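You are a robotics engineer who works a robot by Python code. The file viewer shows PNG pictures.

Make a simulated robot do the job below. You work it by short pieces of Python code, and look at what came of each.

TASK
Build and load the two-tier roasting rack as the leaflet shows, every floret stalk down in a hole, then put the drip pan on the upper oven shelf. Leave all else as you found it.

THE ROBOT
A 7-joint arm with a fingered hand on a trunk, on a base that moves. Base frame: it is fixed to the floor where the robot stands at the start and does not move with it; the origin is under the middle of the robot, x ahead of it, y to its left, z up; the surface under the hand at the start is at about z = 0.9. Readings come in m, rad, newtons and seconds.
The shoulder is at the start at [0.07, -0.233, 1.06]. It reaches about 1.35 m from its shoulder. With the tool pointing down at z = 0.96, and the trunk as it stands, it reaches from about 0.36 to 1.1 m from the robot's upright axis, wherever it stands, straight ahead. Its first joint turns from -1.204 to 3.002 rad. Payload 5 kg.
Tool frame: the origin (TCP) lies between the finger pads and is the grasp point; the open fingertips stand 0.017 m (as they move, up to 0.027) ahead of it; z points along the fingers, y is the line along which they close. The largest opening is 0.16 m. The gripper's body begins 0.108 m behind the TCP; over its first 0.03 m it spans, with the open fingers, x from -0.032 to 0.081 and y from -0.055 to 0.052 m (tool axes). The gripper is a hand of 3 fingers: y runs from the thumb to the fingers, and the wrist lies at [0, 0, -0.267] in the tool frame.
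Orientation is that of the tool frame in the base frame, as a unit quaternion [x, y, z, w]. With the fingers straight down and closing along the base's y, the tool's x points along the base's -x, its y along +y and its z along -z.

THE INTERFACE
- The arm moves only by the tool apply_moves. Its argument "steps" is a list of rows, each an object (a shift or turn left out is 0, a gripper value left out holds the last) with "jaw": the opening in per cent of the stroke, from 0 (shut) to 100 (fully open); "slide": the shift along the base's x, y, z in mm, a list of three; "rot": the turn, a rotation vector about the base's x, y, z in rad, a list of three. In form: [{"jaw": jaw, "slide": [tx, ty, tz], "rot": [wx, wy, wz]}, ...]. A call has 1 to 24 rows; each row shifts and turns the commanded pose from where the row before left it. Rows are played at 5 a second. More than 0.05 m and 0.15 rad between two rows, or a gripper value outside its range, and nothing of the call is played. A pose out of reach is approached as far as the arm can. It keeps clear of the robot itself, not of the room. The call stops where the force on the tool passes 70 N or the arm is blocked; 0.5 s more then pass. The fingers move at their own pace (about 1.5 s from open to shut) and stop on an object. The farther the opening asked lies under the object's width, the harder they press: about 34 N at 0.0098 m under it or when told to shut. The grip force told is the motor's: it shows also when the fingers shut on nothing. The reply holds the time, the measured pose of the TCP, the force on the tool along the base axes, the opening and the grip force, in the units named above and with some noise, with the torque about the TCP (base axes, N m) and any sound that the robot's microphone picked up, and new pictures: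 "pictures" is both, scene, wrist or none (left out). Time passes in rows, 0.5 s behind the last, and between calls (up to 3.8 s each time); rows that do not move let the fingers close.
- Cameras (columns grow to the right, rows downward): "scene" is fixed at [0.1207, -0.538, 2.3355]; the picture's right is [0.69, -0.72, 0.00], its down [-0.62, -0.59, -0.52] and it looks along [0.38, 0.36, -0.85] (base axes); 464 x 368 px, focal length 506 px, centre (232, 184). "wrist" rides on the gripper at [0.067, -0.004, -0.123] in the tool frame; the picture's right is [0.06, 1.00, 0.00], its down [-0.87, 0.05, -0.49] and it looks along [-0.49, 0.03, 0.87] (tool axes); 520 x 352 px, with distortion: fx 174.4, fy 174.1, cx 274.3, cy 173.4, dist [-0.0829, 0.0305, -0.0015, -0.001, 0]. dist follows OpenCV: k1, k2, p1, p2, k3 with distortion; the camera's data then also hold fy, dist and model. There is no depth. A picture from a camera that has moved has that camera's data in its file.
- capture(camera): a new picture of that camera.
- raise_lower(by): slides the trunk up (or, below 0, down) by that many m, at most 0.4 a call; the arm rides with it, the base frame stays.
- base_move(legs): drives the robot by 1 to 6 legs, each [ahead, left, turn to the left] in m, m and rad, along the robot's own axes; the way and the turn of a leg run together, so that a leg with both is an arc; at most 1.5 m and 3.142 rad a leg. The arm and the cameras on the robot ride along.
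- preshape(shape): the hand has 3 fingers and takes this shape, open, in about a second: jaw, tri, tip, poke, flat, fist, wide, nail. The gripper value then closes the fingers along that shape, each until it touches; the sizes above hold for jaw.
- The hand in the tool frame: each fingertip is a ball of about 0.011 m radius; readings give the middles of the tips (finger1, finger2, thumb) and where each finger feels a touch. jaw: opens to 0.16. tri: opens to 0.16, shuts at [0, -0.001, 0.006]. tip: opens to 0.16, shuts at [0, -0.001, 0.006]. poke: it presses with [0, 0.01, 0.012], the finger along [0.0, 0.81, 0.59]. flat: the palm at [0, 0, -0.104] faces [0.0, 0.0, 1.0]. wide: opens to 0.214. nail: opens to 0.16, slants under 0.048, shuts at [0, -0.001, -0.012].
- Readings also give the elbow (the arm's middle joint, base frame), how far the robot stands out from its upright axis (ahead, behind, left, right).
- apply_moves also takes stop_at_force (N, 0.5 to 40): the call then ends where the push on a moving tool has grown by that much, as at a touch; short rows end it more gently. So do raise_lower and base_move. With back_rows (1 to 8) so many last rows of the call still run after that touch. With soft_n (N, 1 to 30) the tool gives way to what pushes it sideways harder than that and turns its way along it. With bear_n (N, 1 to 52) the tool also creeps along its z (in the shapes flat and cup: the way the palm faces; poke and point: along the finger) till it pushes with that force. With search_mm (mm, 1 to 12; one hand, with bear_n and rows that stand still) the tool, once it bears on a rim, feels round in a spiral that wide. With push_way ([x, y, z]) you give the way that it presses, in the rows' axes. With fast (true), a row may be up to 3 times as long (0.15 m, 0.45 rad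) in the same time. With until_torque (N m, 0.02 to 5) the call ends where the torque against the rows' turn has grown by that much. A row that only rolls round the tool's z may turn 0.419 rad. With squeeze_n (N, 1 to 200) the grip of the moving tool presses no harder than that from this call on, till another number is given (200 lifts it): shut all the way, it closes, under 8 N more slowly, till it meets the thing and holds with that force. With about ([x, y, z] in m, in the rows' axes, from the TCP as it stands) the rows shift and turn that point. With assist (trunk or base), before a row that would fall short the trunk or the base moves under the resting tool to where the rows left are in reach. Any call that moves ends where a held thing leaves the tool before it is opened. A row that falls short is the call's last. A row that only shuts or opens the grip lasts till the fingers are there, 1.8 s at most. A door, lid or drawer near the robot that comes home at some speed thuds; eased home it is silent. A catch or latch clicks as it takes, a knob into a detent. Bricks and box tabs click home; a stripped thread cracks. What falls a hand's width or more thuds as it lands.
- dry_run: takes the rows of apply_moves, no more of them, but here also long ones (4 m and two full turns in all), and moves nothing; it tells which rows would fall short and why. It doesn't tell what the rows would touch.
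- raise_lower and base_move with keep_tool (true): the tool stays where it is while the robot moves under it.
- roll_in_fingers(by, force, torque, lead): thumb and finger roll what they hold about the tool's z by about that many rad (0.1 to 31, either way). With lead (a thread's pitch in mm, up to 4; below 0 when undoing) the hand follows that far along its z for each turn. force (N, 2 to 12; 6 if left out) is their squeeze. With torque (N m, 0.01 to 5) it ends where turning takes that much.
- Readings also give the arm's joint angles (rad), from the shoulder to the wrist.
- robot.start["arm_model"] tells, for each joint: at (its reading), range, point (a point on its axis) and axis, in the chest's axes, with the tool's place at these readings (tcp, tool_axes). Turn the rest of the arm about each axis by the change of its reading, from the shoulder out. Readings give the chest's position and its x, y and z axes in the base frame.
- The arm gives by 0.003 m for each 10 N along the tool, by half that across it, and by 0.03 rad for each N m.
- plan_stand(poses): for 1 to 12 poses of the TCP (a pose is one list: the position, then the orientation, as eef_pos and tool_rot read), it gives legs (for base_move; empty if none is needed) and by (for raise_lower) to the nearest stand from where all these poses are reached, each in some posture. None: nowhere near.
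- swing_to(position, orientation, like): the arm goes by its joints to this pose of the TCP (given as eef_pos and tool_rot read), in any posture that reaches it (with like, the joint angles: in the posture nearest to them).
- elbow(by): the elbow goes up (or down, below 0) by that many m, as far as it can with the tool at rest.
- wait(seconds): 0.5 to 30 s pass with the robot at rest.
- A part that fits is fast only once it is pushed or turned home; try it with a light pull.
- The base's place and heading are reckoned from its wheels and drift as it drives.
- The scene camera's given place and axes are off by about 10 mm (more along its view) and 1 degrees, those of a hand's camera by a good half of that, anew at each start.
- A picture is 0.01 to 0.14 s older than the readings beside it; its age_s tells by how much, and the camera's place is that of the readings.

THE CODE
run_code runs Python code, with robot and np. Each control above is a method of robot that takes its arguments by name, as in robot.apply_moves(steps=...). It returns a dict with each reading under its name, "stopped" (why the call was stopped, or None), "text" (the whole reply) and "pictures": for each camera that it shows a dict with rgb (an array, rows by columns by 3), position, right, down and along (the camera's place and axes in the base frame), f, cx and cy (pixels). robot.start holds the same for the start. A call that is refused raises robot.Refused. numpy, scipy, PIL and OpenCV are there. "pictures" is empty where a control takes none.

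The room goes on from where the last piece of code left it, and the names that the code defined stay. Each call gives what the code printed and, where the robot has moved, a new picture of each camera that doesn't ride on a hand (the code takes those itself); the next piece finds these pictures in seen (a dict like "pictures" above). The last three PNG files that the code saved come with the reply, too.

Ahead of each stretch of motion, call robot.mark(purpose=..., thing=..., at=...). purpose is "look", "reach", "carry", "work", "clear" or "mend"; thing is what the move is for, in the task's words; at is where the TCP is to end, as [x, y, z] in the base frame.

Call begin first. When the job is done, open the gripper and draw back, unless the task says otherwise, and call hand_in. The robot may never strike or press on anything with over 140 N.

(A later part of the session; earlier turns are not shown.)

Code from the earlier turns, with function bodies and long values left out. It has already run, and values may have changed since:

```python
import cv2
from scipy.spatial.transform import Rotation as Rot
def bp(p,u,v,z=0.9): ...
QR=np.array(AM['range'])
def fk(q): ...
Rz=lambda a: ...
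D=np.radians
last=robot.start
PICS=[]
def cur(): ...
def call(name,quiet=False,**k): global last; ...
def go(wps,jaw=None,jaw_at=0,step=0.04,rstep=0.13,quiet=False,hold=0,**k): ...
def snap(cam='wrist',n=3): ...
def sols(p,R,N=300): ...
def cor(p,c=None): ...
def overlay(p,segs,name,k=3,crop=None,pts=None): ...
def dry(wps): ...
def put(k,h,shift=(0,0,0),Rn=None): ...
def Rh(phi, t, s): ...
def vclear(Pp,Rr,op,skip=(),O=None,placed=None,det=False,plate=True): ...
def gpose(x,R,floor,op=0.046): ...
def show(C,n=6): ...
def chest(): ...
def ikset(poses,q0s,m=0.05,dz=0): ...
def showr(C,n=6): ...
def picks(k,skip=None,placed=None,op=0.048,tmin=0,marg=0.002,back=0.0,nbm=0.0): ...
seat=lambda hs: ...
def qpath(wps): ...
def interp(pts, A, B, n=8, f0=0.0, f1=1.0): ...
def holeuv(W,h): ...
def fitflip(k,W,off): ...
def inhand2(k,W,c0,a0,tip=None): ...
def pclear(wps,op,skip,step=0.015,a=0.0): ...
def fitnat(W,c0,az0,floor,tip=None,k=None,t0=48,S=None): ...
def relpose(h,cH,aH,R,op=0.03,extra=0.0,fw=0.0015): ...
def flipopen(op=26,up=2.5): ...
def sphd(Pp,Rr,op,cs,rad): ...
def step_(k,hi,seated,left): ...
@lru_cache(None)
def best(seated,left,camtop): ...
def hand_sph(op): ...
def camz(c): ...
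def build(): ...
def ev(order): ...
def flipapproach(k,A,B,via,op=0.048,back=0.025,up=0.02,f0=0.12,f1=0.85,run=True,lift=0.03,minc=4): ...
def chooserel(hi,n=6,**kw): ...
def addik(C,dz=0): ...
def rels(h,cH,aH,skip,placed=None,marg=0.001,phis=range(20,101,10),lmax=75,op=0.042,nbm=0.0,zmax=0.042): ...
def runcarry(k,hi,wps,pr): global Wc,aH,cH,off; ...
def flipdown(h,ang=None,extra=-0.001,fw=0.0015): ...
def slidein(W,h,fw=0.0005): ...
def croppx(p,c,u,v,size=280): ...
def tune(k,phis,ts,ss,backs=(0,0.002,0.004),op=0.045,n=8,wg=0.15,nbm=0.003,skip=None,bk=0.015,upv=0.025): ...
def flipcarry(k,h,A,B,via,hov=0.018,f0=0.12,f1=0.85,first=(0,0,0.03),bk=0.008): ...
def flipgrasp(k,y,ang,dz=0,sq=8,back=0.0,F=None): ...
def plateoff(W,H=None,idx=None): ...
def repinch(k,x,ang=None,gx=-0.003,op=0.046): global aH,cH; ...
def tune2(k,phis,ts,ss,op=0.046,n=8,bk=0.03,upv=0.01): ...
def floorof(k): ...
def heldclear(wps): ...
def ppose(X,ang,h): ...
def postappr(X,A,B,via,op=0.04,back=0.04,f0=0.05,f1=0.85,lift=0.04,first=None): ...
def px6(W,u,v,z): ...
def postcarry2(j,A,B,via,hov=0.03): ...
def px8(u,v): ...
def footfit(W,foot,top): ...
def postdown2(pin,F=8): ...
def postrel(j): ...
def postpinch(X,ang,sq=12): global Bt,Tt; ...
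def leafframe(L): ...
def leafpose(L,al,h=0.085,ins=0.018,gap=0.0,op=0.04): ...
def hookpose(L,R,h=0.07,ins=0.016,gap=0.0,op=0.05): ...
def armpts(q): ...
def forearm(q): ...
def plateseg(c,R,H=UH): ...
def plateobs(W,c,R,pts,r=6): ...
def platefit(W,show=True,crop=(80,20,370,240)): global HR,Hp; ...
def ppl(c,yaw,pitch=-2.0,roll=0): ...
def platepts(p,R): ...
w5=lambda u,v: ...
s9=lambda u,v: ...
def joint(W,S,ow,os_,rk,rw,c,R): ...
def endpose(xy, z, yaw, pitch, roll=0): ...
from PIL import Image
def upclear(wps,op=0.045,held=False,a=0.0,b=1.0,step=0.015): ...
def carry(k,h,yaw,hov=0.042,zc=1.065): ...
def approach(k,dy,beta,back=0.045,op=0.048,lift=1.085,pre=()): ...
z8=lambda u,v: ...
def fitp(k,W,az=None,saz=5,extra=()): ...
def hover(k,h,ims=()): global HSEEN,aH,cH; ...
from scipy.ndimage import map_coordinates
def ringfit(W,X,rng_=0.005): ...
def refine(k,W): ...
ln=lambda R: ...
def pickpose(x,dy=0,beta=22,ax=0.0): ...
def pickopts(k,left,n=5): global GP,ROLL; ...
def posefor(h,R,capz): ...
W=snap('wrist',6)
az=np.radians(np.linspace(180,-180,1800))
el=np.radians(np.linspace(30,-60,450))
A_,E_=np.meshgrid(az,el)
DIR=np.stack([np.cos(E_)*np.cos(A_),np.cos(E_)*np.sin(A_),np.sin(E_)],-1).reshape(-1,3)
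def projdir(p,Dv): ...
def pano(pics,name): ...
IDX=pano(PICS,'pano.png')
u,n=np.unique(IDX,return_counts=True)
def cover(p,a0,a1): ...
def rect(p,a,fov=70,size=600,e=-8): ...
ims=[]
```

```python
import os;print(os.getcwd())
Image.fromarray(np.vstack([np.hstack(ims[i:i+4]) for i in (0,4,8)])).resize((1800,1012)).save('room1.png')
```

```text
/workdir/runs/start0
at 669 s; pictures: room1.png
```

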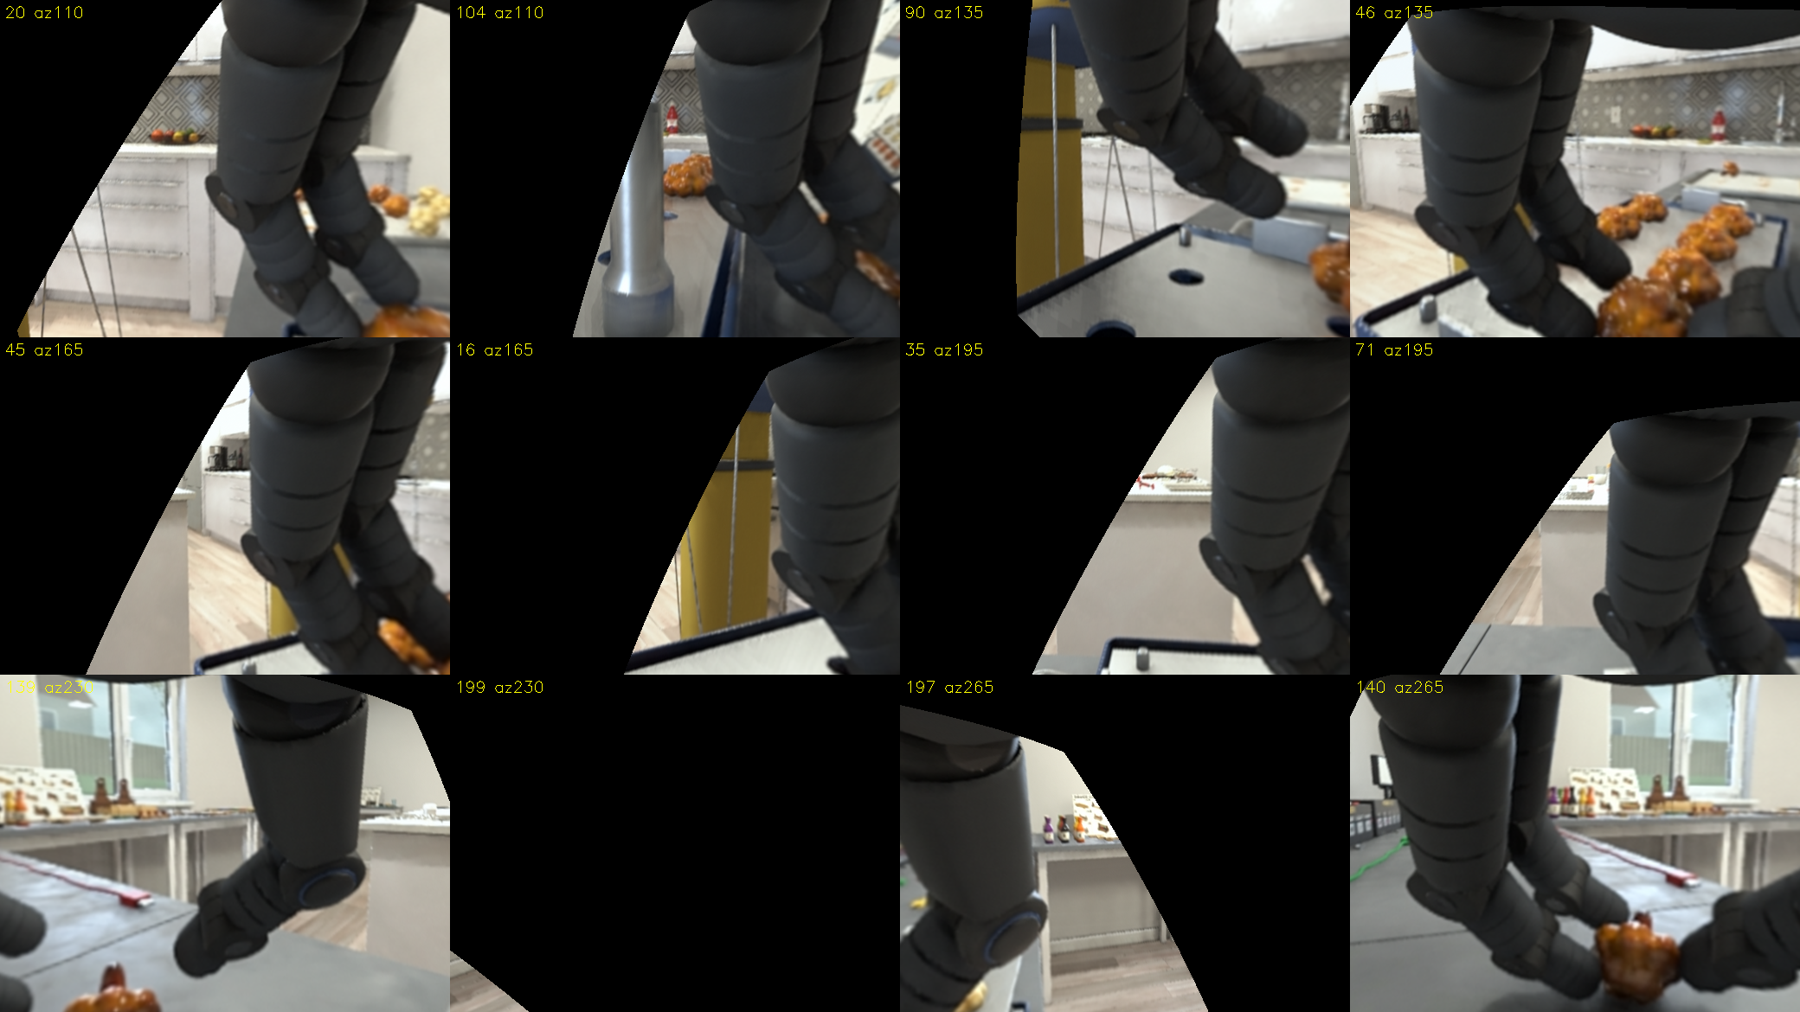

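```python
def floormap(p,x0=-2.5,x1=1.2,y0=-2.0,y1=2.2,res=0.008,z=0.0):
    xs=np.arange(x1,x0,-res);ys=np.arange(y1,y0,-res);Y,X=np.meshgrid(ys,xs)
    Dv=np.c_[X.ravel(),Y.ravel(),np.full(X.size,z)]-cor(p)['position'];Dv/=np.linalg.norm(Dv,axis=1)[:,None]
    u,v,ok=projdir(p,Dv);im=np.asarray(p['rgb'],np.float32)
    o=np.stack([map_coordinates(im[...,j],[v,u],order=1,mode='nearest') for j in range(3)],1);o[~ok]=0
    o=o.reshape(X.shape+(3,)).clip(0,255).astype('uint8').copy()
    for x in np.arange(np.ceil(x0*2)/2,x1,0.5):
        r=int((x1-x)/res);cv2.line(o,(0,r),(o.shape[1],r),(0,255,255),1);cv2.putText(o,'%.1f'%x,(2,r-2),0,0.4,(255,255,0),1)
    for y in np.arange(np.ceil(y0*2)/2,y1,0.5):
        c=int((y1-y)/res);cv2.line(o,(c,0),(c,o.shape[0]),(0,255,255),1);cv2.putText(o,'%.1f'%y,(c+2,12),0,0.4,(255,255,0),1)
    return o
ids=[IDX[350,1750],IDX[300,1700],IDX[300,30],IDX[300,290],IDX[300,1380],IDX[230,60]];print(ids)
ims=[floormap(PICS[i]) for i in ids]
Image.fromarray(np.vstack([np.hstack(ims[:3]),np.hstack(ims[3:])])).save('room2.png')
```

```text
[np.int64(179), np.int64(179), np.int64(63), np.int64(2), np.int64(160), np.int64(47)]
at 669 s; pictures: room2.png
```

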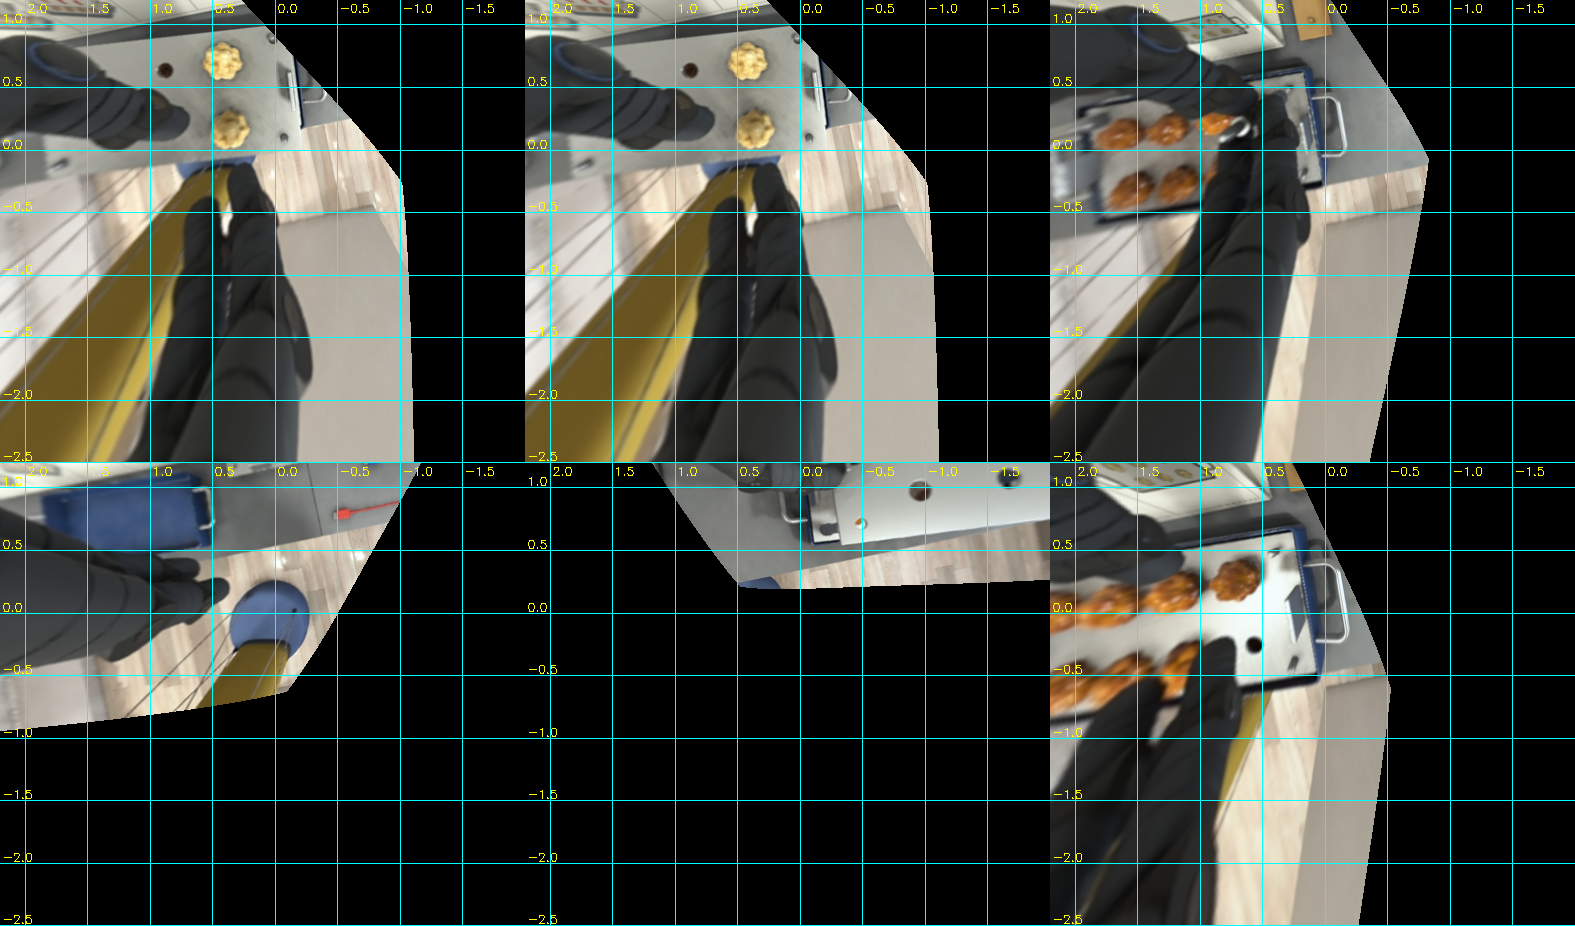

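```python
HR0=0.206
def room(u,v,z=0):return Rz(HR0)@np.array([u,v,z])
def toroom(p):return Rz(-HR0)@np.array(p,float)
def basepose():return np.array(last['robot x, y, heading'],float)
def rob(a,l,z):b=basepose();return np.r_[b[:2],0]+Rz(b[2])@[a,l,z]
print(armpts(np.array(last['joint angles'])))
p0,R0=cur()
for a,l,z,ph,t in [(0.72,-0.3,1.32,0,78),(0.78,-0.25,1.3,0,78),(0.74,-0.1,1.3,0,78),(0.7,-0.42,1.28,-15,78),(0.62,-0.52,1.28,-42,78)]:
    p=rob(a,l,z);mid=np.r_[(p0[:2]*0.6+p[:2]*0.4),1.2]
    wps=interp([p0,p0+[0.01,0,0.04],mid,p],(-30,18,0),(12+ph,t,0),n=8,f0=0.1)
    Q,e=qpath(wps);print(a,l,z,np.round(p,2),np.round(Q[-1],2),round(e,4),np.round(armpts(Q[-1])[3],2),upclear(wps,0.043),dry(wps)[:100])
```

```text
[[ 0.1805  0.2706  1.5112]
 [ 0.1985  0.1846  1.511 ]
 [ 0.2836  0.0402  1.5284]
 [ 0.5129 -0.2802  1.5548]
 [ 0.5883  0.1149  1.415 ]
 [ 0.5645  0.1066  1.3242]
 [ 0.5794  0.0977  1.272 ]]
0.72 -0.3 1.32 [0.84 0.26 1.32] [ 0.74  1.22 -1.17  2.49  0.61 -1.15 -0.71] 0.0492 [ 0.47 -0.28  1.35] {'plate': (51, 0), 'obs': (41, 0), 'leaf': (133, 85), 'nb': (33, 0)} would fall short: row 1, 2, 3, 4, 5 (row 1: joint 3, 4 at its end (1 is at the shoulder); short by 0
0.78 -0.25 1.3 [0.89 0.32 1.3 ] [ 2.09  0.45 -2.55  2.37 -1.45 -1.46  2.29] 0.0283 [0.7  0.06 1.74] {'plate': (51, 0), 'obs': (41, 0), 'leaf': (90, 84), 'nb': (33, 0)} would fall short: row 2, 3, 4, 5, 6 (row 2: joint 3, 4 at its end (1 is at the shoulder); short by 0
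0.74 -0.1 1.3 [0.82 0.46 1.3 ] [ 2.22 -0.02 -2.55  2.39 -1.45 -1.11  2.65] 0.0432 [0.65 0.31 1.83] {'plate': (51, 0), 'obs': (41, 0), 'leaf': (128, 81), 'nb': (33, 0)} would fall short: row 1, 2, 3, 4, 5, 6, 7 (row 1: joint 3, 4 at its end (1 is at the shoulder); shor
0.7 -0.42 1.28 [0.85 0.14 1.28] [ 1.91  1.06 -2.26  2.46 -1.44 -1.56  1.82] 0.0461 [ 0.58 -0.22  1.59] {'plate': (51, 0), 'obs': (41, 0), 'leaf': (109, 95), 'nb': (33, 0)} would fall short: row 1, 2, 3, 4, 5 (row 1: joint 4 at its end (1 is at the shoulder); short by 0.03
0.62 -0.52 1.28 [0.79 0.02 1.28] [ 1.61  1.37 -2.06  2.49 -0.23 -1.84  0.58] 0.0791 [ 0.45 -0.32  1.5 ] {'plate': (51, 0), 'obs': (41, 0), 'leaf': (159, 95), 'nb': (33, 0)} would fall short: row 1, 2, 3, 4 (row 1: joint 3, 4 at its end (1 is at the shoulder); short by 0.04
at 669 s; pictures: scene
```

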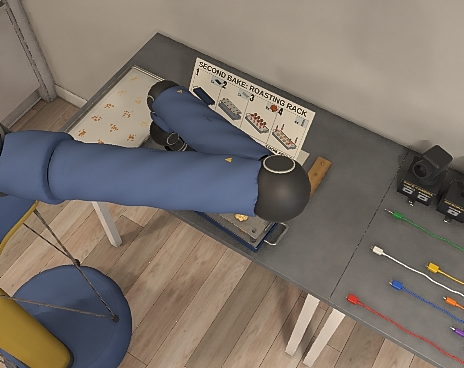

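```python
def margins(Q):return np.minimum(Q-QR[:,0],QR[:,1]-Q)
def show(p,R,N=300,nb=8):
    Q,sw,el=sols(p,R,N)
    if not len(Q):print('  none');return
    m=margins(Q).min(1)
    for lo in range(-180,180,45):
        i=np.where((sw>=lo)&(sw<lo+45))[0]
        if len(i):j=i[np.argmax(m[i])];print('  sw %4.0f'%sw[j],np.round(Q[j],2),'m %.2f'%m[j],'el',np.round(el[j],2))
print(fk(np.array(last['joint angles']))[0])
for pz in (-0.4,-0.15,0.15):
  for s in (0,90):
    print(pz,s);show([0.88,-0.2,pz],Rh(0,85,s))
```

```text
[ 0.4715 -0.4401 -0.436 ]
-0.4 0
  sw   -2 [ 0.04 -0.03 -0.04  1.96  0.06 -0.51 -1.62] m 0.37 el [ 0.13 -0.21 -0.56]
  sw   44 [ 0.26  0.56 -0.71  1.94  0.61 -0.61 -1.2 ] m 0.57 el [ 0.22 -0.51 -0.46]
  sw   65 [ 0.55  0.74 -1.16  1.93  0.86 -0.71 -1.01] m 0.59 el [ 0.31 -0.59 -0.36]
  sw   93 [ 1.07  0.78 -1.89  1.9   1.16 -0.88 -0.78] m 0.31 el [ 0.43 -0.6  -0.21]
-0.4 90
  sw   -1 [ 0.04 -0.02 -0.05  1.96  0.06 -0.51 -0.04] m 0.38 el [ 0.13 -0.22 -0.56]
  sw   45 [ 0.27  0.57 -0.73  1.94  0.63 -0.62  0.38] m 0.57 el [ 0.23 -0.51 -0.46]
  sw   67 [ 0.57  0.75 -1.2   1.93  0.87 -0.72  0.57] m 0.59 el [ 0.31 -0.59 -0.35]
  sw   91 [ 1.02  0.79 -1.82  1.9   1.13 -0.86  0.77] m 0.33 el [ 0.42 -0.6  -0.22]
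-0.15 0
  sw   -0 [ 0.31 -0.02 -0.08  2.19  0.15 -1.02 -1.69] m 0.32 el [ 0.28 -0.21 -0.52]
  sw   45 [ 0.53  0.61 -0.63  2.18  0.46 -1.07 -1.15] m 0.33 el [ 0.33 -0.54 -0.39]
  sw   90 [ 1.36  0.94 -1.72  2.18  0.67 -1.18 -0.54] m 0.33 el [ 0.42 -0.66 -0.08]
  sw  102 [ 1.64  0.9  -2.06  2.18  0.69 -1.21 -0.34] m 0.33 el [ 0.44 -0.65  0.01]
  sw  136 [-0.97  2.57  0.41  2.18  0.48 -1.29  0.42] m 0.00 el [ 0.48 -0.52  0.25]
-0.15 90
  sw   -4 [ 0.31 -0.08 -0.03  2.19  0.12 -1.01 -0.16] m 0.32 el [ 0.27 -0.18 -0.52]
  sw   44 [ 0.52  0.6  -0.62  2.18  0.46 -1.07  0.41] m 0.33 el [ 0.33 -0.53 -0.39]
  sw   90 [ 1.36  0.94 -1.72  2.18  0.67 -1.18  1.03] m 0.33 el [ 0.42 -0.66 -0.08]
  sw  100 [ 1.61  0.91 -2.02  2.18  0.69 -1.2   1.2 ] m 0.33 el [ 0.44 -0.65  0.  ]
  sw  136 [-0.97  2.56  0.42  2.18  0.49 -1.29  1.98] m 0.01 el [ 0.48 -0.52  0.24]
0.15 0
  sw   -0 [ 0.89 -0.06  0.1   2.15 -0.67 -1.55 -1.01] m 0.34 el [ 0.53 -0.2  -0.32]
  sw   19 [ 0.95  0.24 -0.39  2.14  0.89 -1.57 -2.  ] m 0.37 el [ 0.53 -0.35 -0.29]
  sw   90 [ 1.82  0.86 -1.32  2.13 -1.21 -1.    0.96] m 0.26 el [ 0.44 -0.63  0.11]
  sw  101 [ 2.08  0.87 -1.65  2.14 -1.07 -0.95  1.04] m 0.38 el [ 0.41 -0.63  0.19]
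  sw  135 [ 2.65  0.61 -2.45  2.15 -0.66 -0.83  1.28] m 0.11 el [ 0.31 -0.53  0.41]
0.15 90
  sw   -1 [ 0.89 -0.07  0.11  2.15 -0.71 -1.56  0.58] m 0.34 el [ 0.53 -0.2  -0.32]
  sw   21 [ 0.97  0.26 -0.43  2.14  0.99 -1.57 -0.49] m 0.37 el [ 0.54 -0.36 -0.28]
  sw   87 [ 1.77  0.85 -1.25  2.13 -1.24 -1.01  2.52] m 0.23 el [ 0.45 -0.63  0.1 ]
  sw  102 [ 2.09  0.87 -1.67  2.14 -1.06 -0.94  2.61] m 0.38 el [ 0.41 -0.63  0.2 ]
  sw  135 [ 2.65  0.61 -2.45  2.15 -0.65 -0.83  2.86] m 0.11 el [ 0.31 -0.53  0.41]
at 669 s; pictures: none, as the robot has not moved
```

```python
p0,R0=cur()
pts=[p0,rob(0.62,-0.42,1.11),rob(0.88,-0.24,1.27)]
wps=interp(pts,(-30,18,0),(12,80,0),n=8,f0=0.05)
Q,e=qpath(wps);print(np.round(Q[::2],2),e,dry(wps)[:200])
BASE0=basepose().copy()
```

```text
[[ 1.77  1.27 -2.12  2.48 -1.42 -0.54  1.94]
 [ 1.79  1.15 -2.11  2.42 -1.43 -0.6   1.93]
 [ 1.83  1.04 -2.15  2.38 -1.41 -0.75  1.89]
 [ 1.87  0.91 -2.21  2.36 -1.4  -0.89  1.91]
 [ 1.85  0.84 -2.17  2.33 -1.37 -1.06  1.83]
 [ 1.62  0.96 -1.88  2.27 -1.03 -1.26  1.22]
 [ 1.59  0.99 -2.09  2.2   0.42 -1.23 -0.09]] 6.449814851959414e-05 every row is in reach
at 669 s; pictures: scene
```

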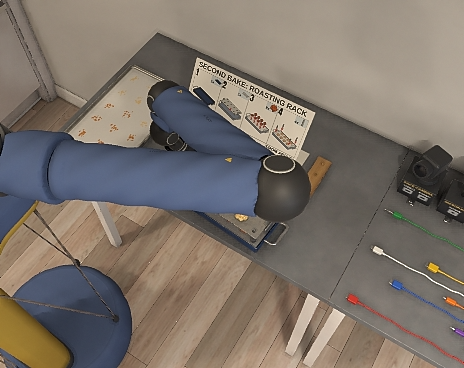

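```python
robot.mark(purpose='look',thing='oven',at=[float(v) for v in cur()[0]+room(-0.2,0.33)])
r=call('base_move',legs=[[-0.2,0.33,0]]);print(basepose(),toroom(np.r_[basepose()[:2],0]))
if not r['stopped']:
    b=basepose();p=rob(0.86,-0.22,1.28);R=Rh(np.degrees(b[2]),80,0)
    robot.mark(purpose='look',thing='oven',at=[float(v) for v in p])
    r=call('swing_to',position=[float(v) for v in p],orientation=[float(v) for v in Rot.from_matrix(R).as_quat()],like=[0.5,0.6,-0.7,2.15,0.55,-0.95,-1.15])
    print(last['stands out'],last['elbow'])
S=snap('scene',8);overlay(S,[],'s.png',8,(165,140,300,260))
```

```text
t 671.5 pos [0.3769, 0.3404, 1.0657] F [0.8, 0.0, 0.1] M [0.0, -0.01, -0.02] open 0.0425 grip 0.2 q [ 1.89  1.23 -2.26  2.49 -1.38 -0.54  1.97] stopped None
[-0.1821  0.6778  0.209 ] [-0.0396  0.7007  0.    ]
t 677.5 pos [0.705, 0.6413, 1.2801] F [0.8, 0.5, 0.1] M [-0.01, 0.0, 0.0] open 0.0428 grip 0.1 q [ 0.82  0.91 -1.18  2.2   0.62 -1.12 -0.81] stopped None
[0.885, 0.28, 0.28, 0.752] [0.2969, 0.1142, 1.2666]
at 678 s; pictures: scene, s.png
```

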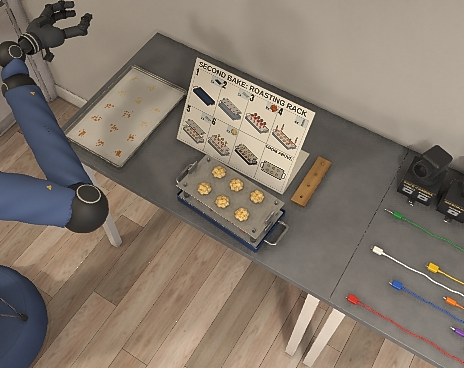

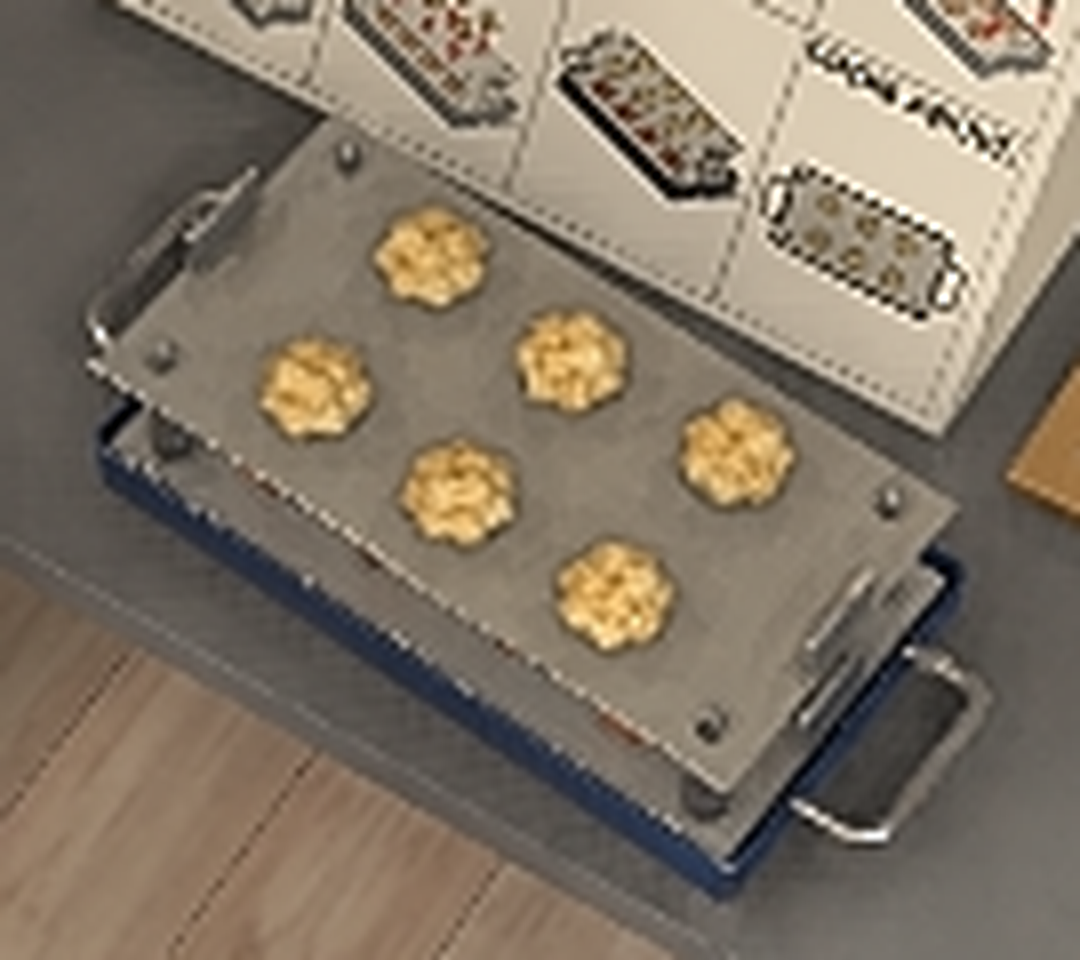

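```python
def up(W,name,k=3):
    im=Image.fromarray(np.clip(W['rgb'],0,255).astype('uint8')).resize((520*k,352*k),Image.LANCZOS)
    if W['down'][2]>0.3: im=im.rotate(180)
    im.save(name)
b=basepose();robot.mark(purpose='look',thing='oven',at=[float(v) for v in np.r_[b[:2],0]+Rz(b[2]-2.0)@[0.86,-0.22,1.28]])
r=call('base_move',legs=[[0,0,-2.0]]);print(basepose())
WA=snap('wrist',8);up(WA,'w.png')
```

```text
t 682.6 pos [-0.5865, -0.1123, 1.2796] F [-0.3, -0.5, 0.6] M [-0.02, 0.01, 0.01] open 0.0428 grip 0.0 q [ 0.82  0.91 -1.18  2.2   0.61 -1.12 -0.81] stopped None
[-0.1809  0.6798 -1.792 ]
at 683 s; pictures: scene, w.png
```

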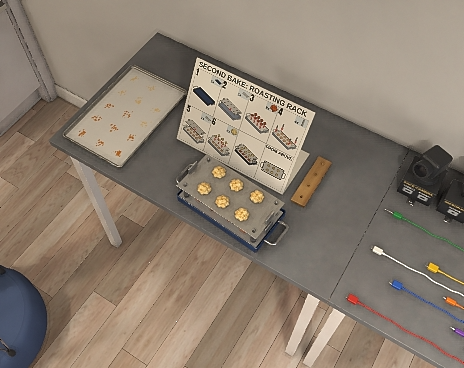

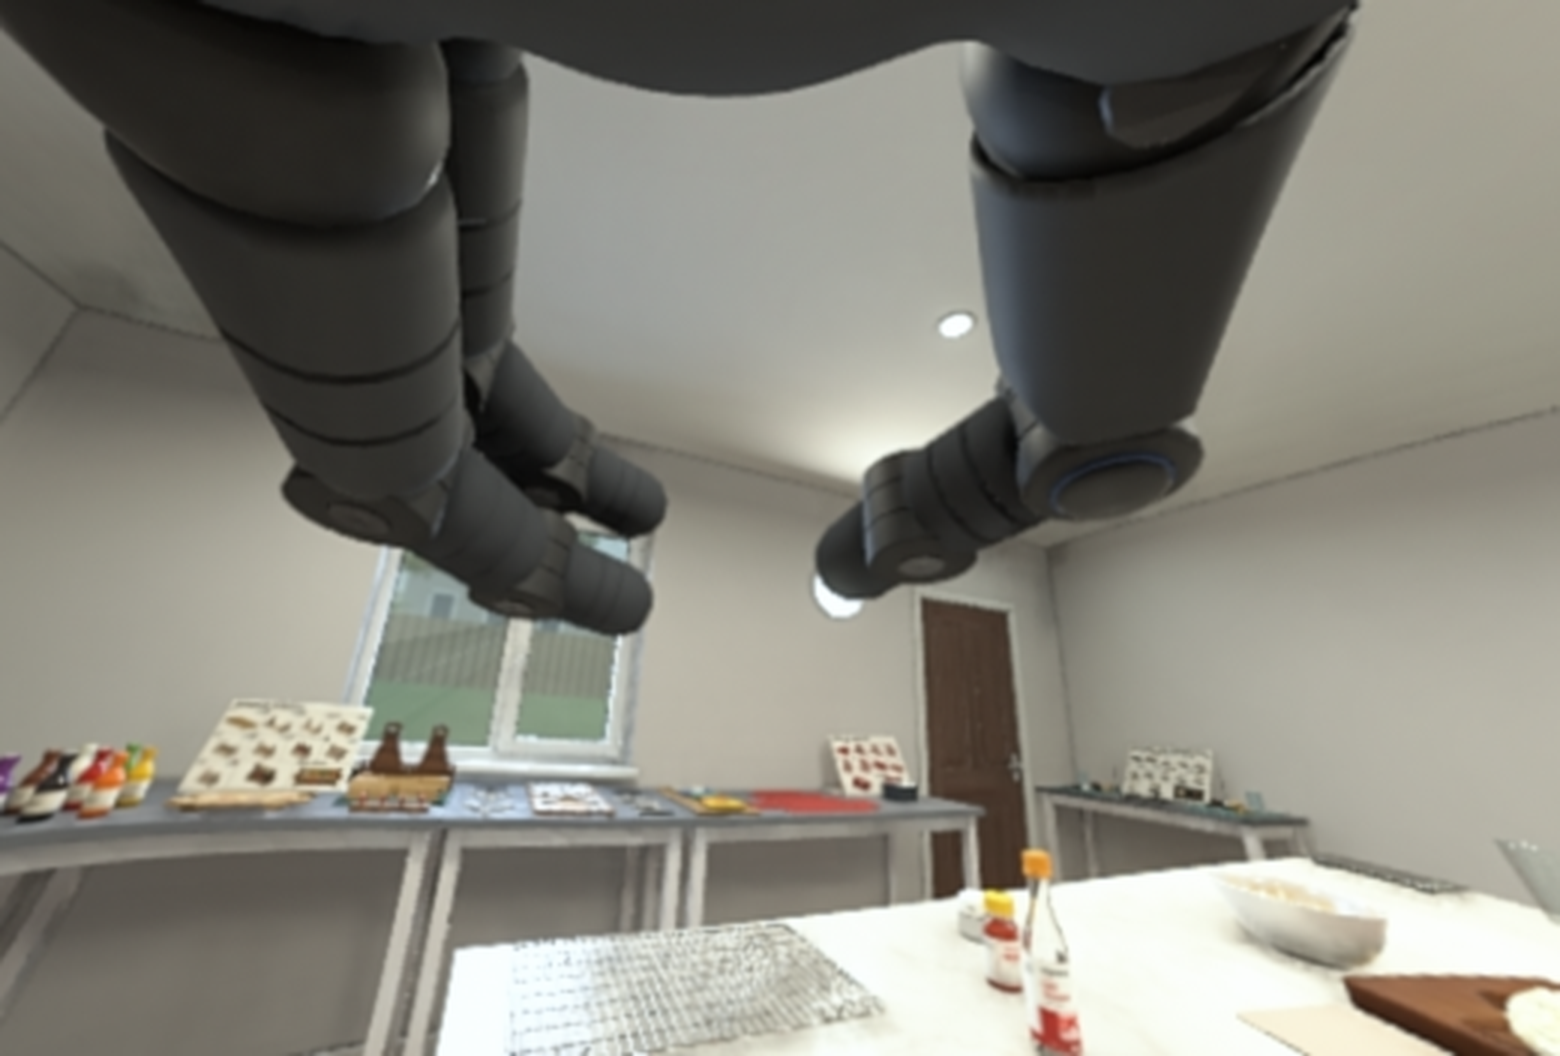

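```python
b=basepose();dh=HR0-np.pi-b[2]
robot.mark(purpose='look',thing='oven',at=[float(v) for v in np.r_[b[:2],0]+Rz(b[2]+dh)@[0.86,-0.22,1.28]])
r=call('base_move',legs=[[0,0,float(dh)]]);print(basepose())
WB=snap('wrist',8);up(WB,'w.png')
```

```text
t 685.7 pos [-1.0701, 0.7053, 1.28] F [0.4, -0.9, 0.1] M [-0.01, 0.03, 0.01] open 0.0428 grip 0.1 q [ 0.82  0.91 -1.18  2.2   0.61 -1.12 -0.8 ] stopped None
[-0.183   0.6787 -2.92  ]
at 686 s; pictures: scene, w.png
```

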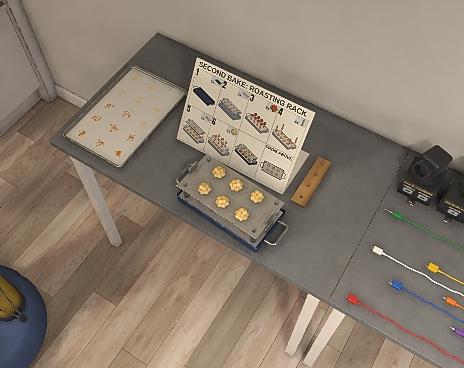

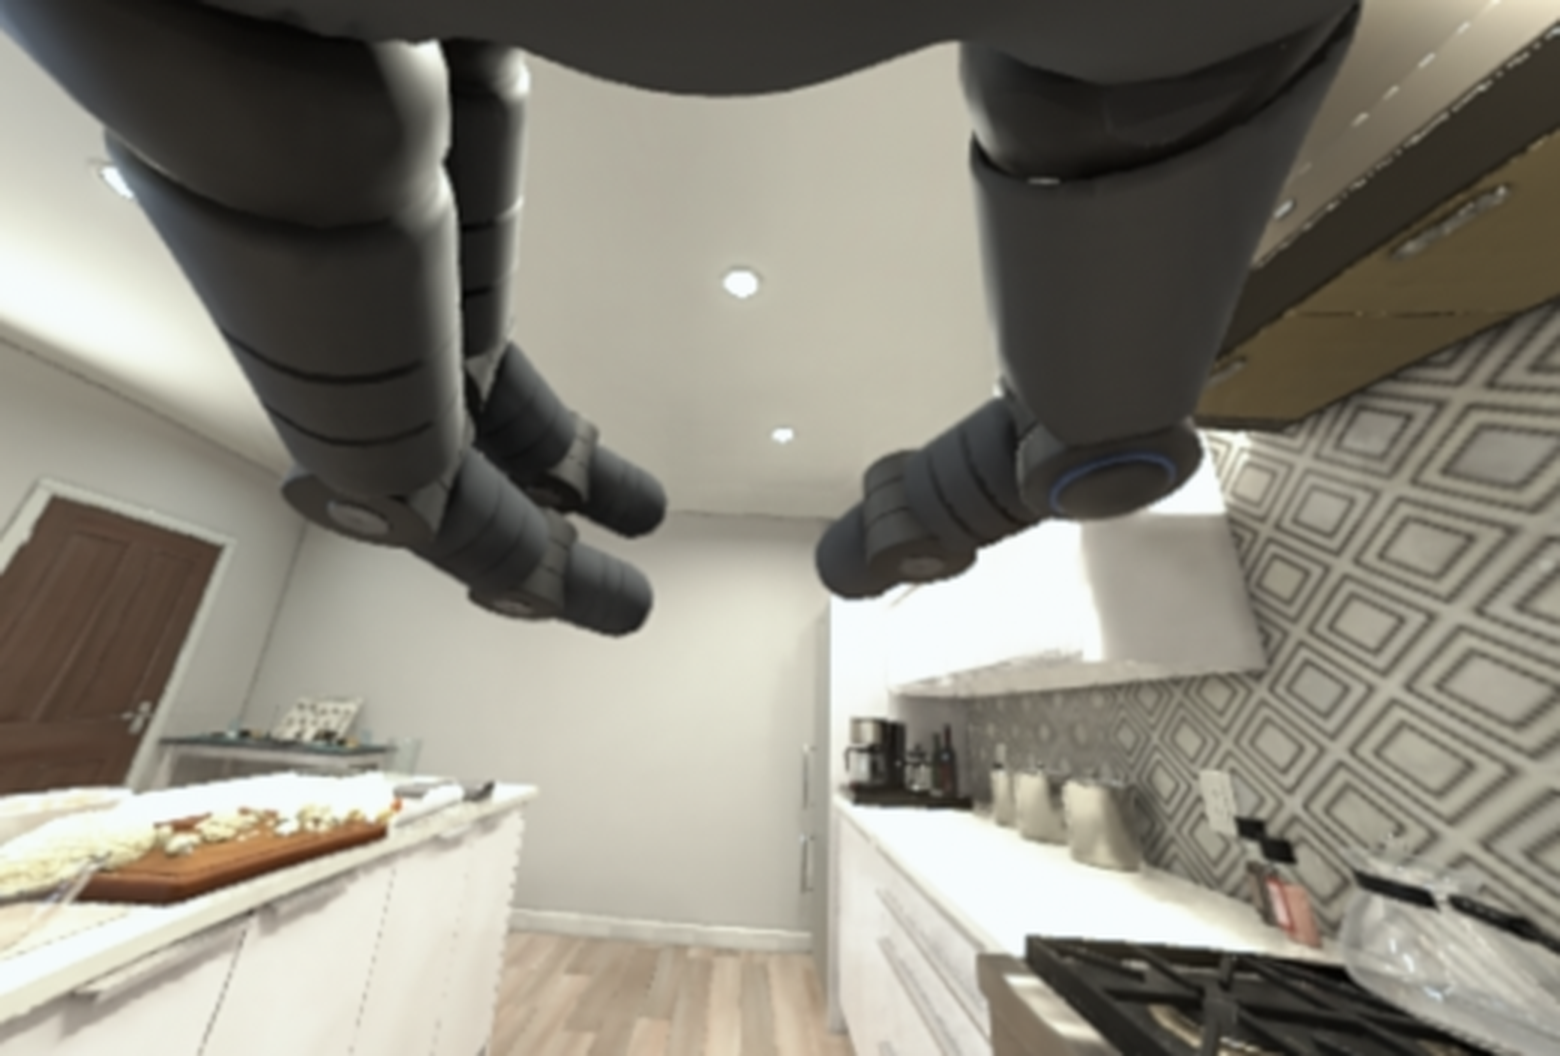

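```python
def unrot(u,v,k=3):return 519-((u+0.5)/k-0.5),351-((v+0.5)/k-0.5)
pc=cor(WB);print(toroom(pc['position']))
for n,(u,v),z in [('range far front top',(978,955),0.90),('counter edge near',(975,930),0.9),('counter edge far',(838,797),0.9),('island far corner',(537,790),0.9),('island edge near',(0,995),0.9),('wall floor L',(510,928),0),('wall floor R',(810,950),0),('fridge foot',(828,1030),0),('backsplash',(1340,955),0.9),('backsplash2',(1150,865),0.9)]:
    print(n,np.round(toroom(bp(pc,*unrot(u,v),z)),3))
pc=cor(WA)
for n,(u,v),z in [('island corner',(455,950),0.9),('island edge',(437,1055),0.9),('island far',(1305,858),0.9),('island edge2',(800,917),0.9)]:
    print(n,np.round(toroom(bp(pc,*unrot(u,v),z)),3))
print(toroom(np.r_[basepose()[:2],0]),toroom(last['elbow']))
```

```text
[-0.766   0.9158  1.2362]
range far front top [-1.71   1.273  0.9  ]
counter edge near [-1.812  1.309  0.9  ]
counter edge far [-3.347  1.306  0.9  ]
island far corner [-2.918  0.09   0.9  ]
island edge near [-1.448  0.099  0.9  ]
wall floor L [-4.068 -0.39   0.   ]
wall floor R [-4.149  1.279  0.   ]
fridge foot [-3.387  1.276  0.   ]
backsplash [-1.861  1.937  0.9  ]
backsplash2 [-2.355  1.992  0.9  ]
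island corner [-0.536 -0.766  0.9  ]
island edge [-0.54  -0.538  0.9  ]
island far [-2.888 -0.794  0.9  ]
island edge2 [-1.082 -0.776  0.9  ]
[-0.0403  0.7018  0.    ] [-0.403   1.3518  1.2643]
at 686 s; pictures: none, as the robot has not moved
```

```python
def Rr_(az,t,s):return Rh(az+np.degrees(HR0),t,s)
def chestpose(u,v,hd,zc):return room(u,v,zc)+Rz(HR0+D(hd))@[0.009,-0.009,0],Rz(HR0+D(hd))
def solsat(st,p,R,N=300):
    c,Rb=chestpose(*st);Q,sw,el=sols(Rb.T@(p-c),Rb.T@R,N);return Q,sw,np.array([toroom(c+Rb@e) for e in el])
def showat(st,p,R):
    Q,sw,el=solsat(st,p,R)
    if not len(Q):print('  none');return
    m=margins(Q).min(1)
    for lo in range(-180,180,45):
        i=np.where((sw>=lo)&(sw<lo+45))[0]
        if len(i):j=i[np.argmax(m[i])];print('  sw %4.0f'%sw[j],np.round(Q[j],2),'m %.2f'%m[j],'el',np.round(el[j],2))
for st in [(-0.62,0.47,165,1.1)]:
  for nm,P_,o in [('view',(-1.2,0.78,0.92),(110,55)),('handle',(-1.25,1.2,0.72),(95,45)),('half',(-1.25,0.85,0.52),(95,60)),('open',(-1.25,0.76,0.2),(95,65)),('load',(-1.3,1.33,0.52),(100,95))]:
    for s in (90,):
        print(st,nm,s);showat(st,room(*P_),Rr_(o[0],o[1],s))
print(np.round(Rr_(90,90,90),2))
```

```text
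(-0.62, 0.47, 165, 1.1) view 90
  sw -178 [ 2.57 -0.33 -2.5   2.27 -1.08  0.19 -1.72] m 0.07 el [-0.98  0.6   1.53]
  sw  171 [ 2.46 -0.2  -2.39  2.27 -1.3   0.15 -1.74] m 0.16 el [-1.02  0.68  1.51]
(-0.62, 0.47, 165, 1.1) handle 90
  sw -137 [ 1.99 -0.38  2.54  1.88 -0.06  0.   -1.79] m 0.02 el [-1.16  0.66  1.29]
  sw  -45 [ 0.75 -0.38  0.58  1.79  1.44 -0.44 -1.14] m 0.02 el [-1.05  0.64  0.74]
  sw  -45 [ 0.75 -0.38  0.57  1.79  1.44 -0.44 -1.14] m 0.03 el [-1.05  0.64  0.74]
  sw   44 [ 0.44  0.66 -0.33  1.88 -0.07 -1.99  1.42] m 0.02 el [-0.76  1.1   0.71]
  sw   46 [ 0.45  0.68 -0.36  1.88 -0.01 -1.99  1.39] m 0.02 el [-0.76  1.11  0.72]
  sw  141 [ 1.97  0.64 -2.49  1.8  -1.39 -0.41 -2.36] m 0.08 el [-0.97  1.14  1.26]
(-0.62, 0.47, 165, 1.1) half 90
  none
(-0.62, 0.47, 165, 1.1) open 90
  sw -143 [ 0.68 -0.39 -2.21  0.05 -1.38 -0.9  -2.44] m 0.01 el [-0.99  0.56  0.69]
  sw  -94 [ 0.5  -0.4  -0.95  0.03  1.37 -0.88  1.12] m 0.00 el [-0.95  0.55  0.67]
  sw   41 [ 0.54 -0.13 -1.77  0.47  1.25 -1.71  1.35] m 0.22 el [-0.93  0.69  0.62]
  sw   79 [ 0.63 -0.1  -1.37  0.54 -1.17 -1.76 -2.77] m 0.24 el [-0.98  0.72  0.66]
  sw   90 [ 0.65 -0.15 -1.43  0.45 -1.27 -1.69 -2.66] m 0.20 el [-0.99  0.69  0.67]
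  sw  168 [ 0.71 -0.32 -1.94  0.18 -1.39 -1.17 -2.45] m 0.08 el [-1.    0.61  0.7 ]
(-0.62, 0.47, 165, 1.1) load 90
  sw -112 [ 1.12 -0.22  2.34  1.06 -1.04  0.13 -1.55] m 0.18 el [-1.13  0.75  0.84]
  sw  -47 [ 0.53 -0.28  0.9   1.19  0.28  0.49 -0.49] m 0.12 el [-0.95  0.67  0.64]
  sw   -6 [0.37 0.05 0.12 1.06 1.01 0.15 0.11] m 0.45 el [-0.86  0.81  0.59]
  sw    1 [ 0.37  0.11 -0.01  1.03  1.11  0.06  0.19] m 0.36 el [-0.85  0.85  0.6 ]
  sw  122 [ 1.12  0.7  -2.11  1.19  0.1  -1.76  2.36] m 0.25 el [-0.93  1.15  0.89]
[[-0.98 -0.   -0.2 ]
 [-0.2   0.    0.98]
 [-0.    1.   -0.  ]]
at 686 s; pictures: none, as the robot has not moved
```

```python
b=basepose();hd=np.degrees(b[2])
p0,R0=cur()
for a,l,z,ph,t in [(0.66,-0.06,0.88,-12,56),(0.66,-0.1,0.88,-12,60),(0.62,-0.1,0.86,-10,60)]:
    p=rob(a,l,z);wps=interp([p0,rob(0.8,-0.16,1.05),p],(hd,80,0),(hd+ph,t,0),n=6)
    Q,e=qpath(wps);print(np.round(Q[::4],2),np.round(Q[-1],2),e,np.round(toroom(armpts(Q[-1])[3]),2),dry(wps)[:100])
```

```text
[[ 0.8   0.91 -1.16  2.2   0.58 -1.1  -0.79]
 [ 0.57  0.71 -1.15  2.12  1.02 -1.09 -1.26]
 [ 0.23  0.42 -0.9   2.04  1.11 -0.95 -1.61]
 [-0.07  0.11 -0.71  1.98  1.09 -0.75 -1.85]] [-0.11  0.06 -0.7   1.96  1.09 -0.72 -1.86] 1.4035057452632834e-05 [-0.08  0.95  0.95] every row is in reach
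[[ 0.8   0.91 -1.16  2.2   0.58 -1.1  -0.79]
 [ 0.56  0.7  -1.13  2.12  1.03 -1.06 -1.28]
 [ 0.21  0.44 -0.89  2.04  1.07 -0.9  -1.57]
 [-0.08  0.2  -0.72  2.    1.04 -0.71 -1.74]] [-0.13  0.16 -0.71  1.98  1.04 -0.67 -1.75] 1.2384393502655064e-05 [-0.07  1.    0.95] every row is in reach
[[ 0.8   0.91 -1.16  2.2   0.58 -1.1  -0.79]
 [ 0.56  0.72 -1.15  2.12  0.99 -1.04 -1.23]
 [ 0.23  0.5  -0.94  2.05  1.05 -0.89 -1.5 ]
 [-0.08  0.28 -0.76  2.03  1.02 -0.71 -1.69]] [-0.19  0.21 -0.73  2.    1.   -0.63 -1.7 ] 1.0151108528527695e-05 [-0.04  1.03  0.96] every row is in reach
at 686 s; pictures: scene
```

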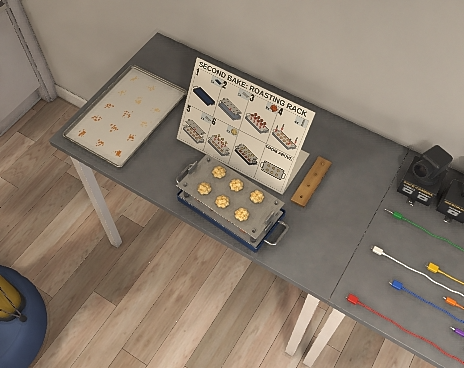

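```python
p=rob(0.66,-0.08,0.88);wps=interp([p0,rob(0.8,-0.16,1.05),p],(hd,80,0),(hd-10,57,0),n=6)
robot.mark(purpose='reach',thing='oven door',at=[float(v) for v in room(-1.1,0.95,0.88)])
r=go(wps,jaw=70,step=0.047,rstep=0.14);print(last['stands out'],toroom(last['elbow']))
def legto(u,v,hdeg):
    b=basepose();d=Rz(-b[2])@(room(u,v)-np.r_[b[:2],0]);dh=(HR0+D(hdeg)-b[2]+np.pi)%(2*np.pi)-np.pi
    return d[0],d[1],dh
print(legto(-0.6,0.5,142))
```

```text
t 689.3 pos [-0.8435, 0.6122, 0.8804] F [0.9, 0.2, 0.5] M [-0.02, 0.02, 0.07] open 0.1105 grip 0.1 q [ 0.23  0.4  -1.22  1.96  1.44 -0.94 -1.62] stopped None
  > joints allow a turn about the tool's z of: [4.712, -1.396]
[0.702, 0.28, 0.28, 0.51] [-0.254   1.1198  0.9992]
(np.float64(0.5631355489000957), np.float64(0.1918073949804397), np.float64(-0.6808177693476374))
at 689 s; pictures: scene
```

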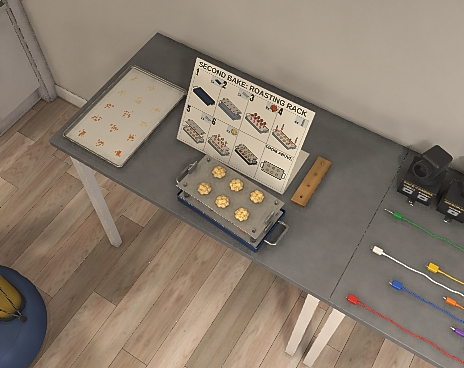

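```python
def arc(u,v,hdeg,start=None):
    b=basepose() if start is None else start
    d=Rz(-b[2])@(room(u,v)-np.r_[b[:2],0]);dh=(HR0+D(hdeg)-b[2]+np.pi)%(2*np.pi)-np.pi
    w=Rz(-dh/2)@d/np.sinc(dh/2/np.pi);return [float(w[0]),float(w[1]),float(dh)]
def baseroom():b=basepose();return np.r_[toroom(np.r_[b[:2],0])[:2],np.degrees(b[2]-HR0)%360]
lg=arc(-0.56,0.53,145);print(lg)
r=call('base_move',legs=[lg]);print(baseroom(),toroom(cur()[0]))
WC=snap('wrist',8);up(WC,'w.png')
```

```text
[0.45423160497028753, 0.32135168028298744, -0.6284578917878072]
t 692.6 pos [-1.2249, 0.7432, 0.8795] F [-0.5, 0.4, 0.2] M [0.0, 0.06, 0.01] open 0.1105 grip 0.1 q [ 0.23  0.4  -1.22  1.96  1.44 -0.94 -1.62] stopped None
[ -0.5549   0.5354 145.0729] [-1.047   0.978   0.8795]
at 693 s; pictures: scene, w.png
```

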